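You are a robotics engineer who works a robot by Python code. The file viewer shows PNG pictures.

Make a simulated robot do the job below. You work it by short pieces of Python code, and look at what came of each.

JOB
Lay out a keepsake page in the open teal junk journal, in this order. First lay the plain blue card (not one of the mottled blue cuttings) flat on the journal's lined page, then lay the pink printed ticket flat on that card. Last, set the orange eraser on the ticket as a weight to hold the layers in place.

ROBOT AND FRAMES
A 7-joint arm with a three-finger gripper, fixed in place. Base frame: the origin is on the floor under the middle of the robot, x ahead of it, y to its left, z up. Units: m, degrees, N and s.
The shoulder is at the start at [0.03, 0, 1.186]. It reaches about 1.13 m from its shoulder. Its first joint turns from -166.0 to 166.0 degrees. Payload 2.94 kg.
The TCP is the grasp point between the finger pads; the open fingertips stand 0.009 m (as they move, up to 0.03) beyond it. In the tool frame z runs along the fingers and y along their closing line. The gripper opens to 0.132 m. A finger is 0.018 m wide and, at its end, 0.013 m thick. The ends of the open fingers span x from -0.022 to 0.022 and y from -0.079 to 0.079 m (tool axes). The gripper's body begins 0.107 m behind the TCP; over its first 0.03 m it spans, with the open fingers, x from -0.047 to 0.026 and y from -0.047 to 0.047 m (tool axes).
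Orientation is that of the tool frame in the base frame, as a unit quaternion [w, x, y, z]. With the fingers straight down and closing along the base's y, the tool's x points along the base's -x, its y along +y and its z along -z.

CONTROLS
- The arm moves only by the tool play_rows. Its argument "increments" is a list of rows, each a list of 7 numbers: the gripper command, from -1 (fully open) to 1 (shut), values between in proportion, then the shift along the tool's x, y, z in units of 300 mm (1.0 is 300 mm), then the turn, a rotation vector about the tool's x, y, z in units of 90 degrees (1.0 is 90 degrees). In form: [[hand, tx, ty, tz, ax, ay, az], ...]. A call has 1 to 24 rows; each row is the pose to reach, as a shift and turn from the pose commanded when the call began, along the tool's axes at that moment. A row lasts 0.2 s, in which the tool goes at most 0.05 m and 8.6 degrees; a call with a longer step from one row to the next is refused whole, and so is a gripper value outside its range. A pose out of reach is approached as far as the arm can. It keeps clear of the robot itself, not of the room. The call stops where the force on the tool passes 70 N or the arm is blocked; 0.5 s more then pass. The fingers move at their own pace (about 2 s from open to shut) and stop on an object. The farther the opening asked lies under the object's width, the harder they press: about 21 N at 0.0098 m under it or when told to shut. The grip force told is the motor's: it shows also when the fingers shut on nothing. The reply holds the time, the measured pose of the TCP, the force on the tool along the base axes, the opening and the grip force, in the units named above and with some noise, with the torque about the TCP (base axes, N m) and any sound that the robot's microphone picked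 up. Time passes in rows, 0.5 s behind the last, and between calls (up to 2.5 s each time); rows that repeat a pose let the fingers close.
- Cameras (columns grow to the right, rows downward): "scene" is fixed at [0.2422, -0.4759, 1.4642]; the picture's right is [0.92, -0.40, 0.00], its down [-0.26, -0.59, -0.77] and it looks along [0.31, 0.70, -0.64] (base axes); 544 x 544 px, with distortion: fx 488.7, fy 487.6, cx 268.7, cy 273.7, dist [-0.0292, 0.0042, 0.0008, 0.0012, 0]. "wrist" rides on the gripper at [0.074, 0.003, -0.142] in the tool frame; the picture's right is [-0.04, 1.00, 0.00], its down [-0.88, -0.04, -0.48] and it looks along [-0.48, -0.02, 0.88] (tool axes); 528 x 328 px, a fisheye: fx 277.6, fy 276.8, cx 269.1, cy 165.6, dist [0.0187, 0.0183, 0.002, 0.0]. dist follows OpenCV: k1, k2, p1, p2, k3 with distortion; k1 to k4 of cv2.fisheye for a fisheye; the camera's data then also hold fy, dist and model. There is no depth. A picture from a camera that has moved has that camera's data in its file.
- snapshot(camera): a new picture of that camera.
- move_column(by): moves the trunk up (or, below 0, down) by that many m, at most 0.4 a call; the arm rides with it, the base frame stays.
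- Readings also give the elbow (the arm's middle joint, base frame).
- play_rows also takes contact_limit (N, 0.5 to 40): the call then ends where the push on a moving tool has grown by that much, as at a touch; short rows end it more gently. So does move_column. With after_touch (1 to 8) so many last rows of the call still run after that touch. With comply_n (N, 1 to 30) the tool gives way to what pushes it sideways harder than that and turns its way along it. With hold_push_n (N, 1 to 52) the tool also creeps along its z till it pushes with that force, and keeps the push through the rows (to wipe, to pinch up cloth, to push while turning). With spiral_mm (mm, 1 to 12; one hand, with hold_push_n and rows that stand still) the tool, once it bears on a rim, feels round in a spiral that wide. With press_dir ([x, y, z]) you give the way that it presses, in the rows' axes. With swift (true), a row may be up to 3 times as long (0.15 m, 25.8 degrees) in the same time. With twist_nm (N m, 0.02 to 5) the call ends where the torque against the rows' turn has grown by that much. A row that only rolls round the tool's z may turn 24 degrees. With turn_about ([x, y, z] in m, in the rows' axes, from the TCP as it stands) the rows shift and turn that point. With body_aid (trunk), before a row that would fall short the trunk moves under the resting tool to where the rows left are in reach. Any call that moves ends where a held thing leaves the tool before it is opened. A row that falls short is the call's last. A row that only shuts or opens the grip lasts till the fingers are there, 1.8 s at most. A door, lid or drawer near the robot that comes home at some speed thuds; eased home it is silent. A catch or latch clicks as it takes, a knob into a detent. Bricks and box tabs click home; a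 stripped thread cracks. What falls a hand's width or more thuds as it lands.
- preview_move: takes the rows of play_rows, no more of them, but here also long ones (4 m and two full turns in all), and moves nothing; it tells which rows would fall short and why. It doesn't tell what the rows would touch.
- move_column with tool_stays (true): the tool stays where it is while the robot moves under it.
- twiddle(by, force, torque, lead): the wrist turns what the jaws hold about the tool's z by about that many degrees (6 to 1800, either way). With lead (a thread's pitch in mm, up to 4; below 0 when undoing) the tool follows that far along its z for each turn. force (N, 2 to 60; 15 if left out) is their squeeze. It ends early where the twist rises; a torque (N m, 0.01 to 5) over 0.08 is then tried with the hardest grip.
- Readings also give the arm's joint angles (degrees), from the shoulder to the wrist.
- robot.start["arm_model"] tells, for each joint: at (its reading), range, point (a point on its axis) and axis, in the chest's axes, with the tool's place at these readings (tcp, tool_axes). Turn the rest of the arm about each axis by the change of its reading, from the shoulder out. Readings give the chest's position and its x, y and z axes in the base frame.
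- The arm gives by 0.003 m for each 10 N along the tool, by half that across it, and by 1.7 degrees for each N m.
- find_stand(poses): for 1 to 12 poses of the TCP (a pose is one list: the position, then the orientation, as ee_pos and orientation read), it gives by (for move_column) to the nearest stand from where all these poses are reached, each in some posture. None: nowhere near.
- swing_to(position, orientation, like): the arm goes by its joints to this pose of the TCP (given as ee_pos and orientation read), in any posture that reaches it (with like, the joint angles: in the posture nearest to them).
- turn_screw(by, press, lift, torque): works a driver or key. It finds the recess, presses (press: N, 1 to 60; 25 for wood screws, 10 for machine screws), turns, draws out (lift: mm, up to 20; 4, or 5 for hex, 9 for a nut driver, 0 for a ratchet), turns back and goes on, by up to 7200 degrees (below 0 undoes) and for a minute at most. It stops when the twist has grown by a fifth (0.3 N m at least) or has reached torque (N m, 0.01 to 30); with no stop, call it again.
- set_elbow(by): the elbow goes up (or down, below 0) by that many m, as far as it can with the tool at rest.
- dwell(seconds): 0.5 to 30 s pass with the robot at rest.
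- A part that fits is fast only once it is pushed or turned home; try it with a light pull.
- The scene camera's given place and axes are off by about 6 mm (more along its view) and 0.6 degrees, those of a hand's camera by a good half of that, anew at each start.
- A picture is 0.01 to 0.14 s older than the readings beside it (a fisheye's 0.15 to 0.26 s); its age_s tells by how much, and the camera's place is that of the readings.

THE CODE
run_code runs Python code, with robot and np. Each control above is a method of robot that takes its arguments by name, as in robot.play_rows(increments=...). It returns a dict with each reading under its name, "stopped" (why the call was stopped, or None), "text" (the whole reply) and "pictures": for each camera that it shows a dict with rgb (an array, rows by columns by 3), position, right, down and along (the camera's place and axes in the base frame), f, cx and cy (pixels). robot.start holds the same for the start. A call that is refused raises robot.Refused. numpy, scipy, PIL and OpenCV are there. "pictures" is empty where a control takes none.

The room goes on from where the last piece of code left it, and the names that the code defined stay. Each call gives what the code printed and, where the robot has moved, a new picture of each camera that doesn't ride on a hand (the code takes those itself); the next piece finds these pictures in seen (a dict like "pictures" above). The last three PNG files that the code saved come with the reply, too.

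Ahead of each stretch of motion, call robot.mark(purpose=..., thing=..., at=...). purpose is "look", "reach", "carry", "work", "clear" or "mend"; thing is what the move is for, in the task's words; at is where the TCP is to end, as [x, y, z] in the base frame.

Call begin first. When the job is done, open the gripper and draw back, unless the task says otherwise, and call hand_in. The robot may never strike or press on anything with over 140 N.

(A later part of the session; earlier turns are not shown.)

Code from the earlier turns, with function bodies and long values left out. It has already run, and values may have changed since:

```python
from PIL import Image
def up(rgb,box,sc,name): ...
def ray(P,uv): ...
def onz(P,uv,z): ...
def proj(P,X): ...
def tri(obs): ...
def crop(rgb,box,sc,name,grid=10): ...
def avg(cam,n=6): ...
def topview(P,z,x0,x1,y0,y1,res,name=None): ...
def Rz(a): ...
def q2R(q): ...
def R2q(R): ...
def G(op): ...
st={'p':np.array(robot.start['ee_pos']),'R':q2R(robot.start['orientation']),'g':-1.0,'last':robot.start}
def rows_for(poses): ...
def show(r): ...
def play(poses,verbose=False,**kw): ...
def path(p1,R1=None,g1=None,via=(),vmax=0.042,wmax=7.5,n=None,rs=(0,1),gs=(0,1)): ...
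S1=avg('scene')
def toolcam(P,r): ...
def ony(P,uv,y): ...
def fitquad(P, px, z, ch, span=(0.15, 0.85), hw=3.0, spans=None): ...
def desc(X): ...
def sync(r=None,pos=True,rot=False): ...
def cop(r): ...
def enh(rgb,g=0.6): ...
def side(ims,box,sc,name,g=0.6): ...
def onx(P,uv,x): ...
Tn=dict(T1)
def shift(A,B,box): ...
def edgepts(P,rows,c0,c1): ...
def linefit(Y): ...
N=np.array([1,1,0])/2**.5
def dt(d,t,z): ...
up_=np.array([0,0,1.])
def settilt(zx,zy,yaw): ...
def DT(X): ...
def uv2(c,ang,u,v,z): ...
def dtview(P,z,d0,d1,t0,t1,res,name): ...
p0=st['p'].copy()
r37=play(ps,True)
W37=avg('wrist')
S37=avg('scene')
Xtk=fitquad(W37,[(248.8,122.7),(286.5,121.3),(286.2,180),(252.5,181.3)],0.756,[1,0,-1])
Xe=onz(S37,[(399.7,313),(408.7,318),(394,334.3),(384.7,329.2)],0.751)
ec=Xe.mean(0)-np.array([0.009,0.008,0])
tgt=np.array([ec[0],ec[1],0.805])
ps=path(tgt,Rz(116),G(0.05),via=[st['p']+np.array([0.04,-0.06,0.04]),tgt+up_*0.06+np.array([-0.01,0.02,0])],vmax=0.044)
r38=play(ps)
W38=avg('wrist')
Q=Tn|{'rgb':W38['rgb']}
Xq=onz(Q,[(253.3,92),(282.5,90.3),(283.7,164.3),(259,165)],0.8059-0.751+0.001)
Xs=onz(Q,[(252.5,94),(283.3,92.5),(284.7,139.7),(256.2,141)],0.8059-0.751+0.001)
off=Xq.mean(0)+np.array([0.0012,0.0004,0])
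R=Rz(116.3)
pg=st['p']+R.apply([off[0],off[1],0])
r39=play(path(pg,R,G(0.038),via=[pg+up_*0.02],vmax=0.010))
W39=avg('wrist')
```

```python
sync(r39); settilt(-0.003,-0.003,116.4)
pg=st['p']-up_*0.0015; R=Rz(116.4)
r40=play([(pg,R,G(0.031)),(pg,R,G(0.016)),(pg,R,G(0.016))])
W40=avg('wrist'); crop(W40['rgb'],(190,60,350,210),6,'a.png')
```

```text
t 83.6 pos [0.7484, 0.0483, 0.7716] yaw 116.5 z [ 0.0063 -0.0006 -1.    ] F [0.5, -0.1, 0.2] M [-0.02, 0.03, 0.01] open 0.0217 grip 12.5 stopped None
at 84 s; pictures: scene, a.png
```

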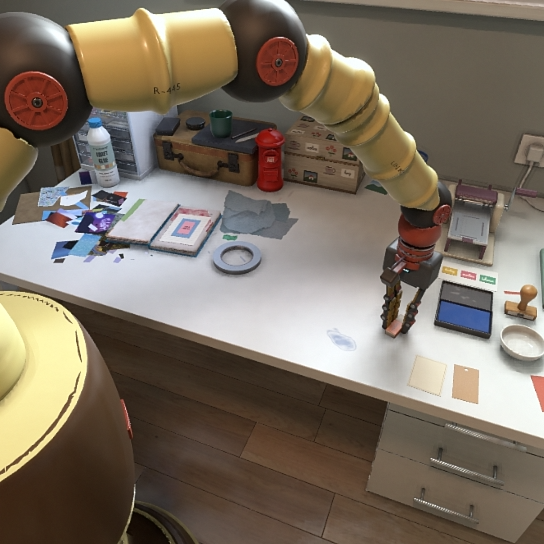

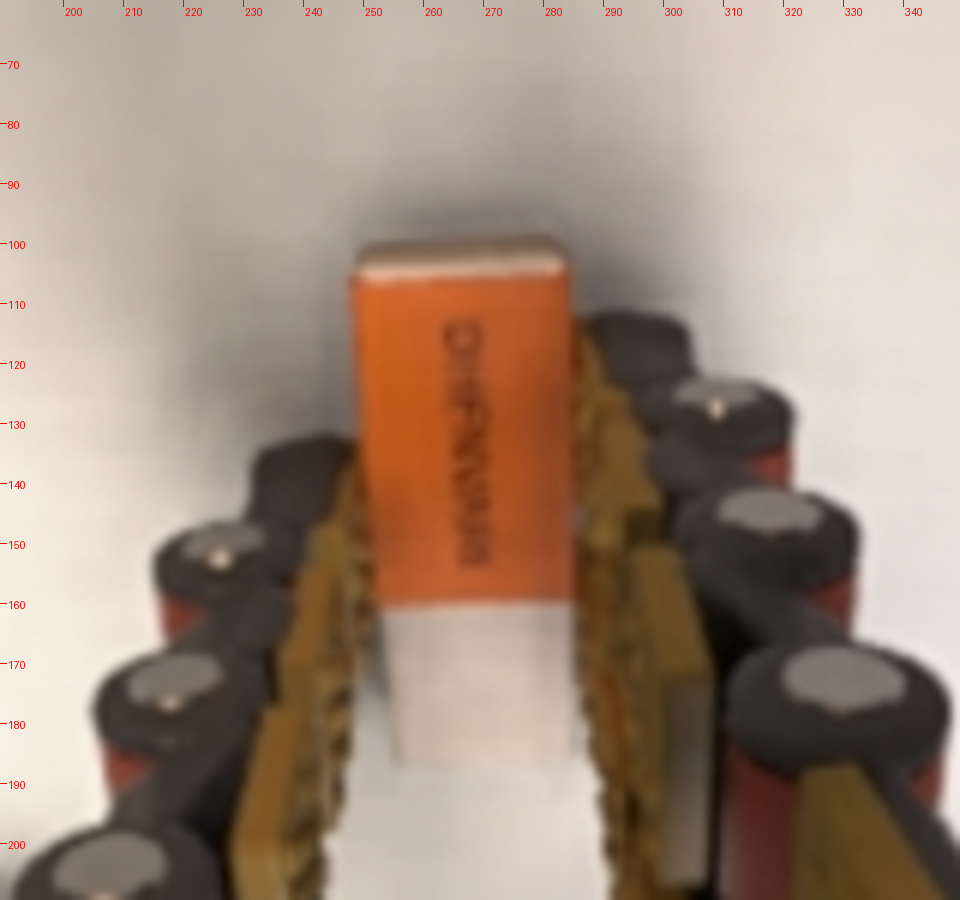

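```python
sync(r40); settilt(0.002,-0.001,116.5)
Q=Tn|{'rgb':W40['rgb']}
Xer=onz(Q,[(249,104),(283.3,102.5),(284.7,186.5),(255.5,187.3)],0.0215); desc(Xer)
Rp=Rz(141.8)
tgt=Xtk.mean(0)-Rp.apply([Xer[:,0].mean(),0,0]); tgt[2]=0.808
robot.mark(purpose='carry',thing='orange eraser',at=[tgt[0],tgt[1],0.788])
p0=st['p'].copy()
ps=path(tgt,Rp,via=[p0+up_*0.08,p0+up_*0.08+(tgt-p0)*0.3,tgt+up_*0.06-(tgt-p0)*0.15,tgt+up_*0.045],vmax=0.042,rs=(0.1,0.9))
print(len(ps),np.array([p[0] for p in ps])[[0,1,2,-4,-3,-2]])
r41=play(ps)
W41=avg('wrist'); crop(W41['rgb'],(190,60,350,220),6,'a.png')
```

```text
centre [-0.0014 -0.0003  0.0215] sides [0.0209 0.0604 0.0205 0.0602] angles [ 90.    0.3  90.7 180. ]
18 [[0.748  0.0489 0.7797]
 [0.7426 0.0579 0.7999]
 [0.7278 0.0822 0.819 ]
 [0.4748 0.5001 0.8424]
 [0.4579 0.5281 0.8319]
 [0.4496 0.5418 0.816 ]]
t 87.7 pos [0.4506, 0.5432, 0.8088] yaw 141.3 z [ 0.0036  0.0017 -1.    ] F [-1.4, 0.5, 0.5] M [0.0, -0.02, 0.03] open 0.0217 grip 11.6 stopped None
at 88 s; pictures: scene, a.png
```

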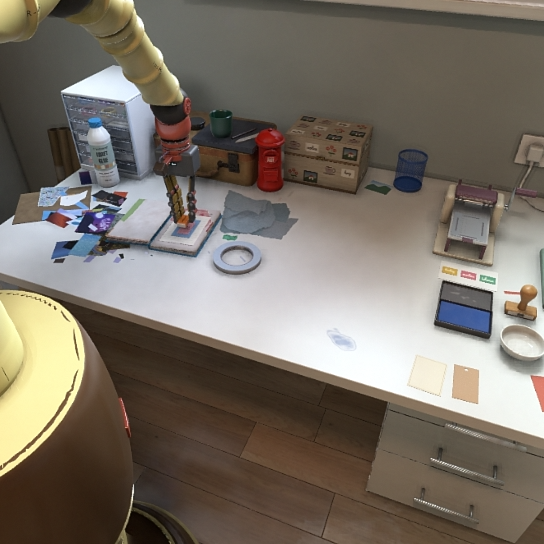

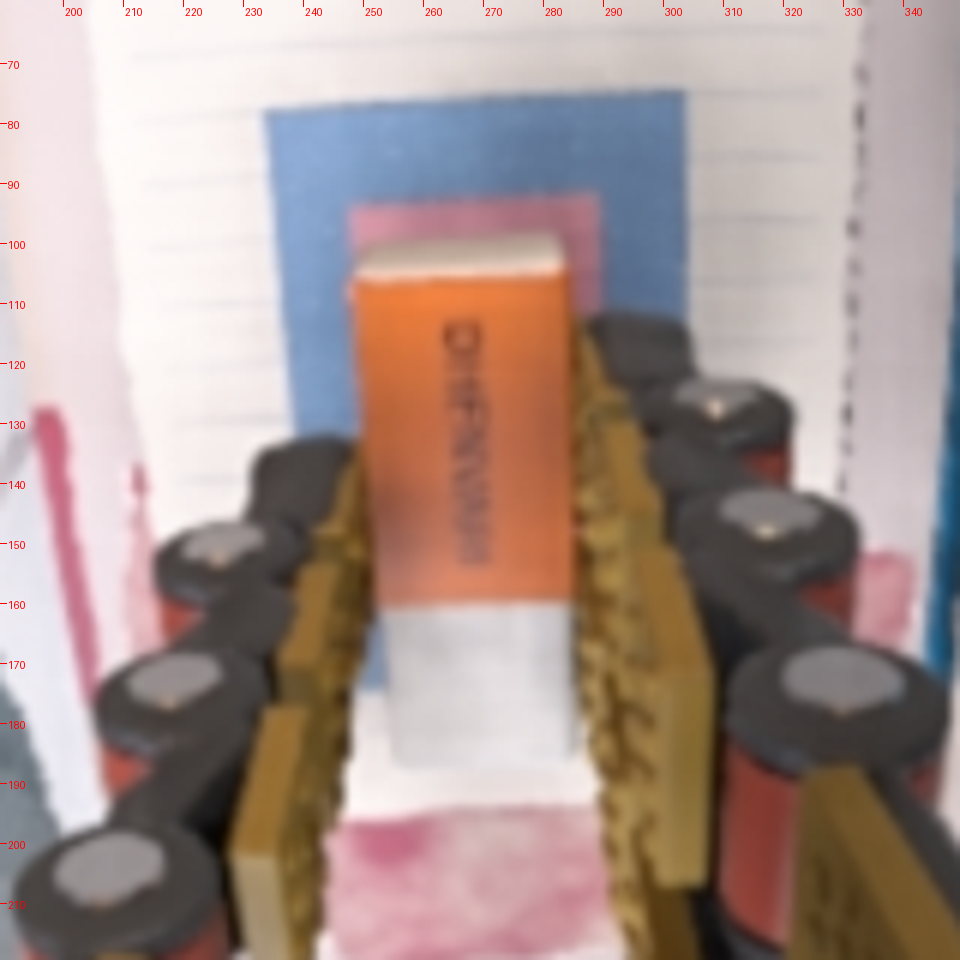

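```python
Q=Tn|{'rgb':W41['rgb']}
A=onz(Q,[(247.3,93.3),(289.5,91.3)],0.0535); print(A,np.linalg.norm(A[0]-A[1]))
off=A.mean(0)-np.array([0.0275,0,0])-Xer.mean(0); print(off)
sync(r41); settilt(0.002,0.001,141.4)
R=Rz(141.9); pg=st['p']+R.apply([off[0],off[1],0])
robot.mark(purpose='carry',thing='orange eraser',at=[pg[0],pg[1],0.787])
ps=[([pg[0],pg[1],z],R,st['g']) for z in (0.804,0.799,0.7945,0.7915,0.7895,0.788,0.7865,0.785,0.7835,0.782)]
r42=play(ps,contact_limit=2.5)
W42=avg('wrist'); crop(W42['rgb'],(190,60,350,220),6,'a.png')
S42=avg('scene'); crop(S42['rgb'],(140,195,230,265),10,'b.png')
```

```text
[[ 0.028  -0.0141  0.0535]
 [ 0.0282  0.0162  0.0535]] 0.030295284130738242
[0.002  0.0013 0.032 ]
t 90.0 pos [0.4482, 0.5434, 0.788] yaw 142.2 z [ 0.0027 -0.0009 -1.    ] F [-0.6, 0.7, 0.8] M [0.02, -0.01, 0.03] open 0.0217 grip 11.5 stopped stopped in row 9: the force on the tool changed by as much as was asked; the commanded pose now lies on the row's line, as far along as the tool got
time: 90.0
ee_pos: [0.4482, 0.5434, 0.788]
orientation: [0.001, -0.44, 0.898, -0.001]
wrist_force: [-0.6, 0.7, 0.8]
moment: [0.02, -0.01, 0.03]
opening: 0.0217
finger_force: 11.5
joint angles: [-52.4, 45.5, 30.5, 65.1, -0.1, 38.3, 0.4]
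elbow: [0.2651, 0.3052, 1.3571]
joints allow a turn about the tool's z of: [170.0, -170.0]
trunk travel left (down, up): [-0.25, 0.29]
chest position: [0.0044, 0.0058, 1.1849]
chest axes: [[1.0, 0.0, -0.004], [0.0, 1.0, -0.0055], [0.004, 0.0055, 1.0]]
stopped in row 9: the force on the tool changed by as much as was asked; the commanded pose now lies on the row's line, as far along as the tool got
at 90 s; pictures: scene, a.png, b.png
```

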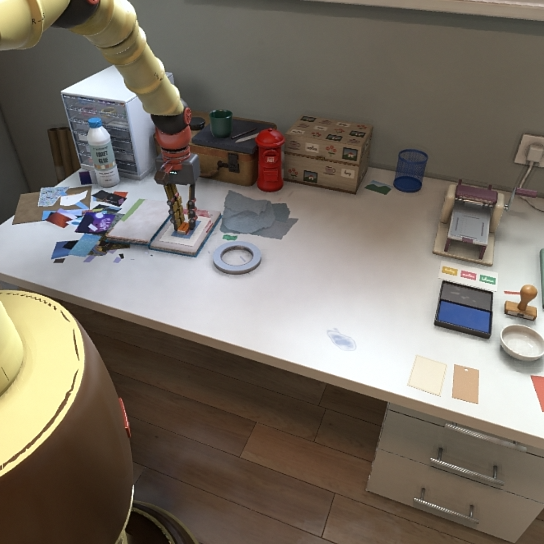

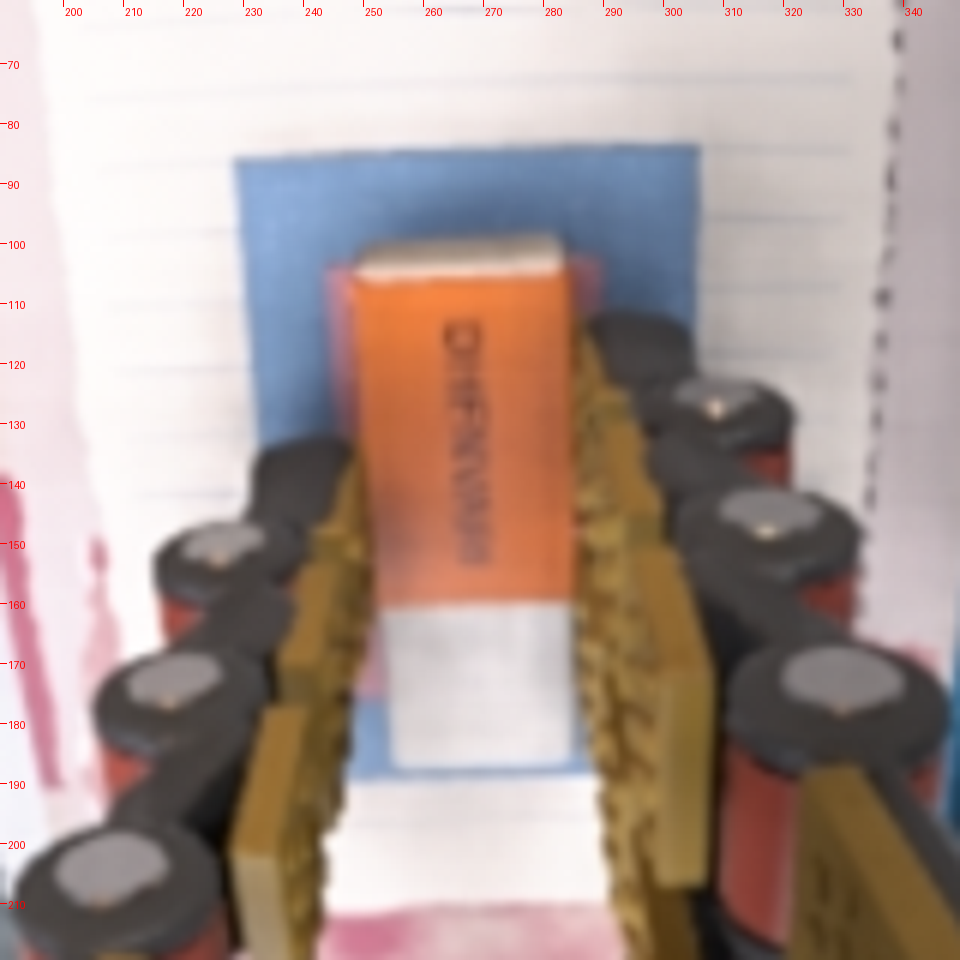

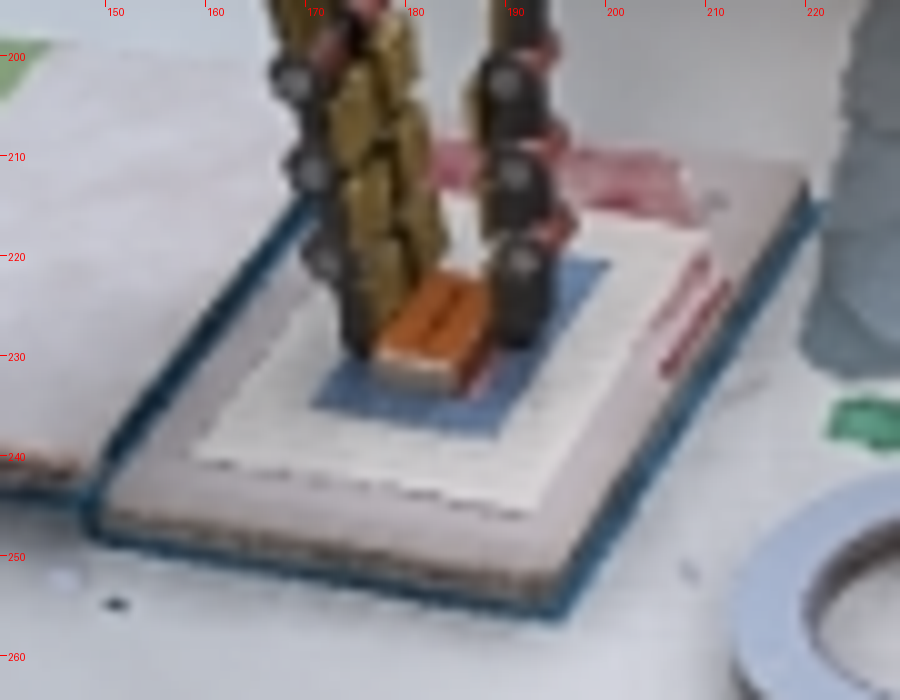

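```python
p0=st['p'].copy()
tgt=p0+up_*0.15-N*0.07
robot.mark(purpose='clear',thing='orange eraser',at=tgt.tolist())
st['g']=G(0.045)
ps=[(p0,st['R'],G(0.045))]+path(tgt,g1=-1.0,via=[p0+up_*0.10],vmax=0.03,gs=(0.15,0.9))
r43=play(ps,True)
W43=avg('wrist'); crop(W43['rgb'],(200,80,340,220),6,'a.png')
S43=avg('scene'); crop(S43['rgb'],(100,190,235,270),8,'b.png')
A=S1['rgb'].astype(float); B=S43['rgb'].astype(float); B*=np.median(A/(B+1),axis=(0,1))
Image.fromarray(np.clip(np.abs(A-B).max(2)*4,0,255).astype(np.uint8)).resize((816,816)).save('c.png')
```

```text
t 93.5 pos [0.3993, 0.491, 0.9376] yaw 142.2 z [ 0.0018 -0.0036 -1.    ] F [-0.1, -0.7, -0.7] M [-0.02, -0.01, 0.0] open 0.1319 grip 0.0 stopped None
time: 93.5
ee_pos: [0.3993, 0.491, 0.9376]
orientation: [0.0, -0.44, 0.898, -0.002]
wrist_force: [-0.1, -0.7, -0.7]
moment: [-0.02, -0.01, 0.0]
opening: 0.1319
finger_force: 0.0
joint angles: [-53.1, 23.4, 31.8, 81.9, -0.3, 42.7, 1.2]
elbow: [0.2081, 0.2373, 1.4878]
joints allow a turn about the tool's z of: [170.0, -170.0]
trunk travel left (down, up): [-0.25, 0.29]
chest position: [0.0037, 0.0049, 1.1854]
chest axes: [[1.0, 0.0, -0.0034], [0.0, 1.0, -0.0048], [0.0034, 0.0048, 1.0]]
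at 94 s; pictures: scene, a.png, b.png, c.png
```

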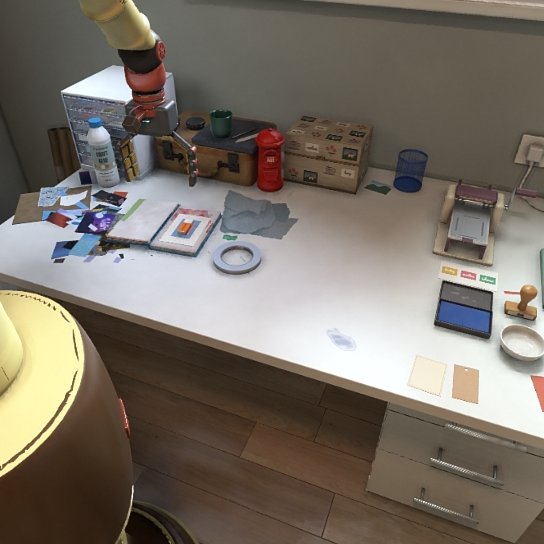

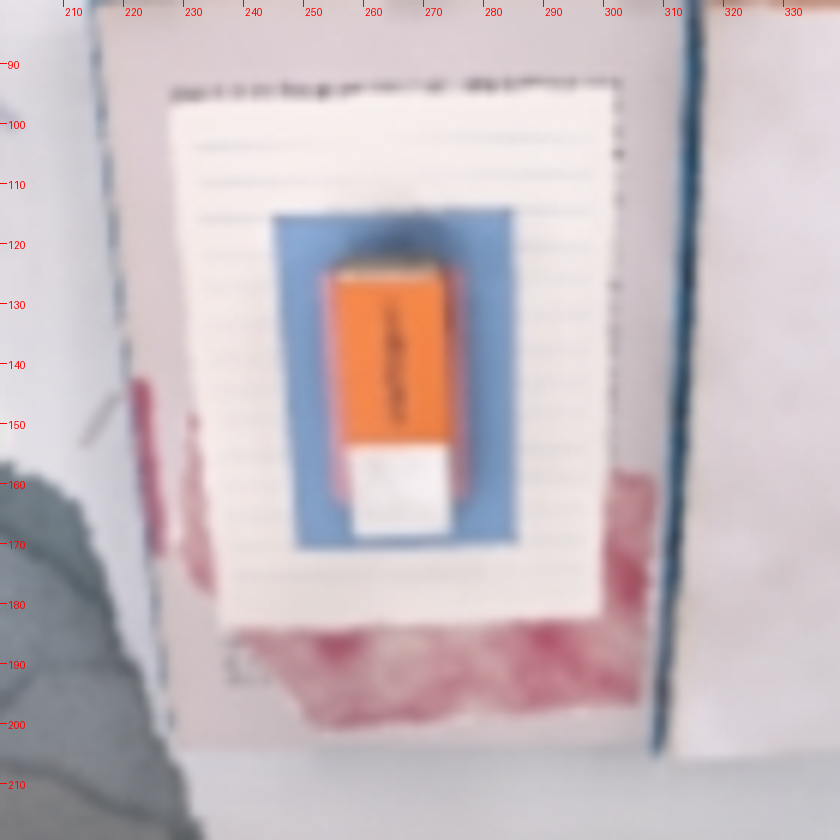

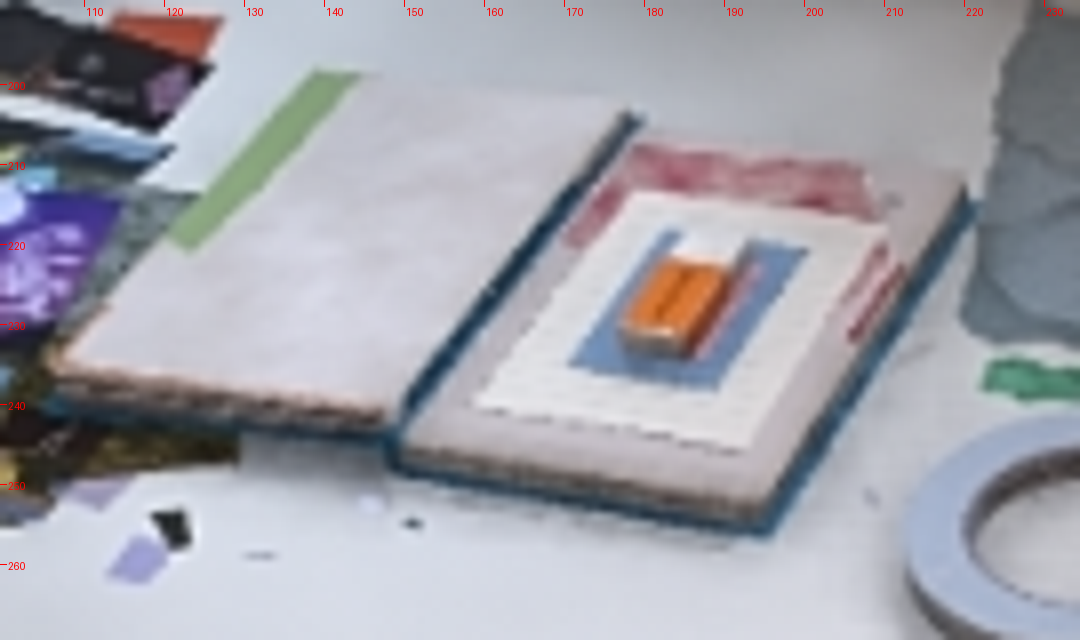

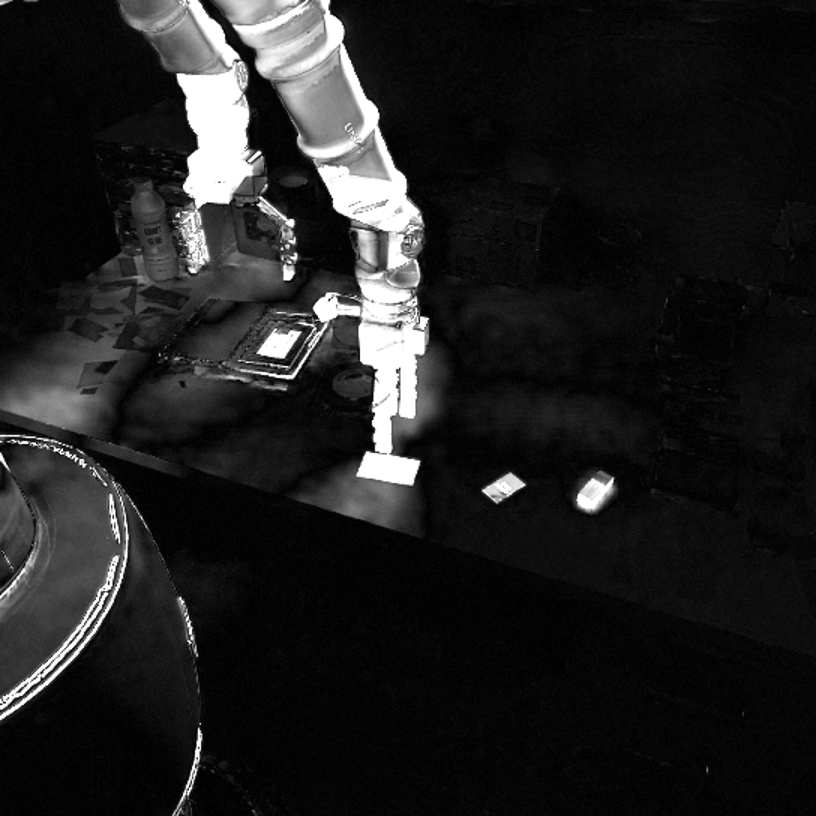

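Request:
hand_in()

```text
Handed in.
```

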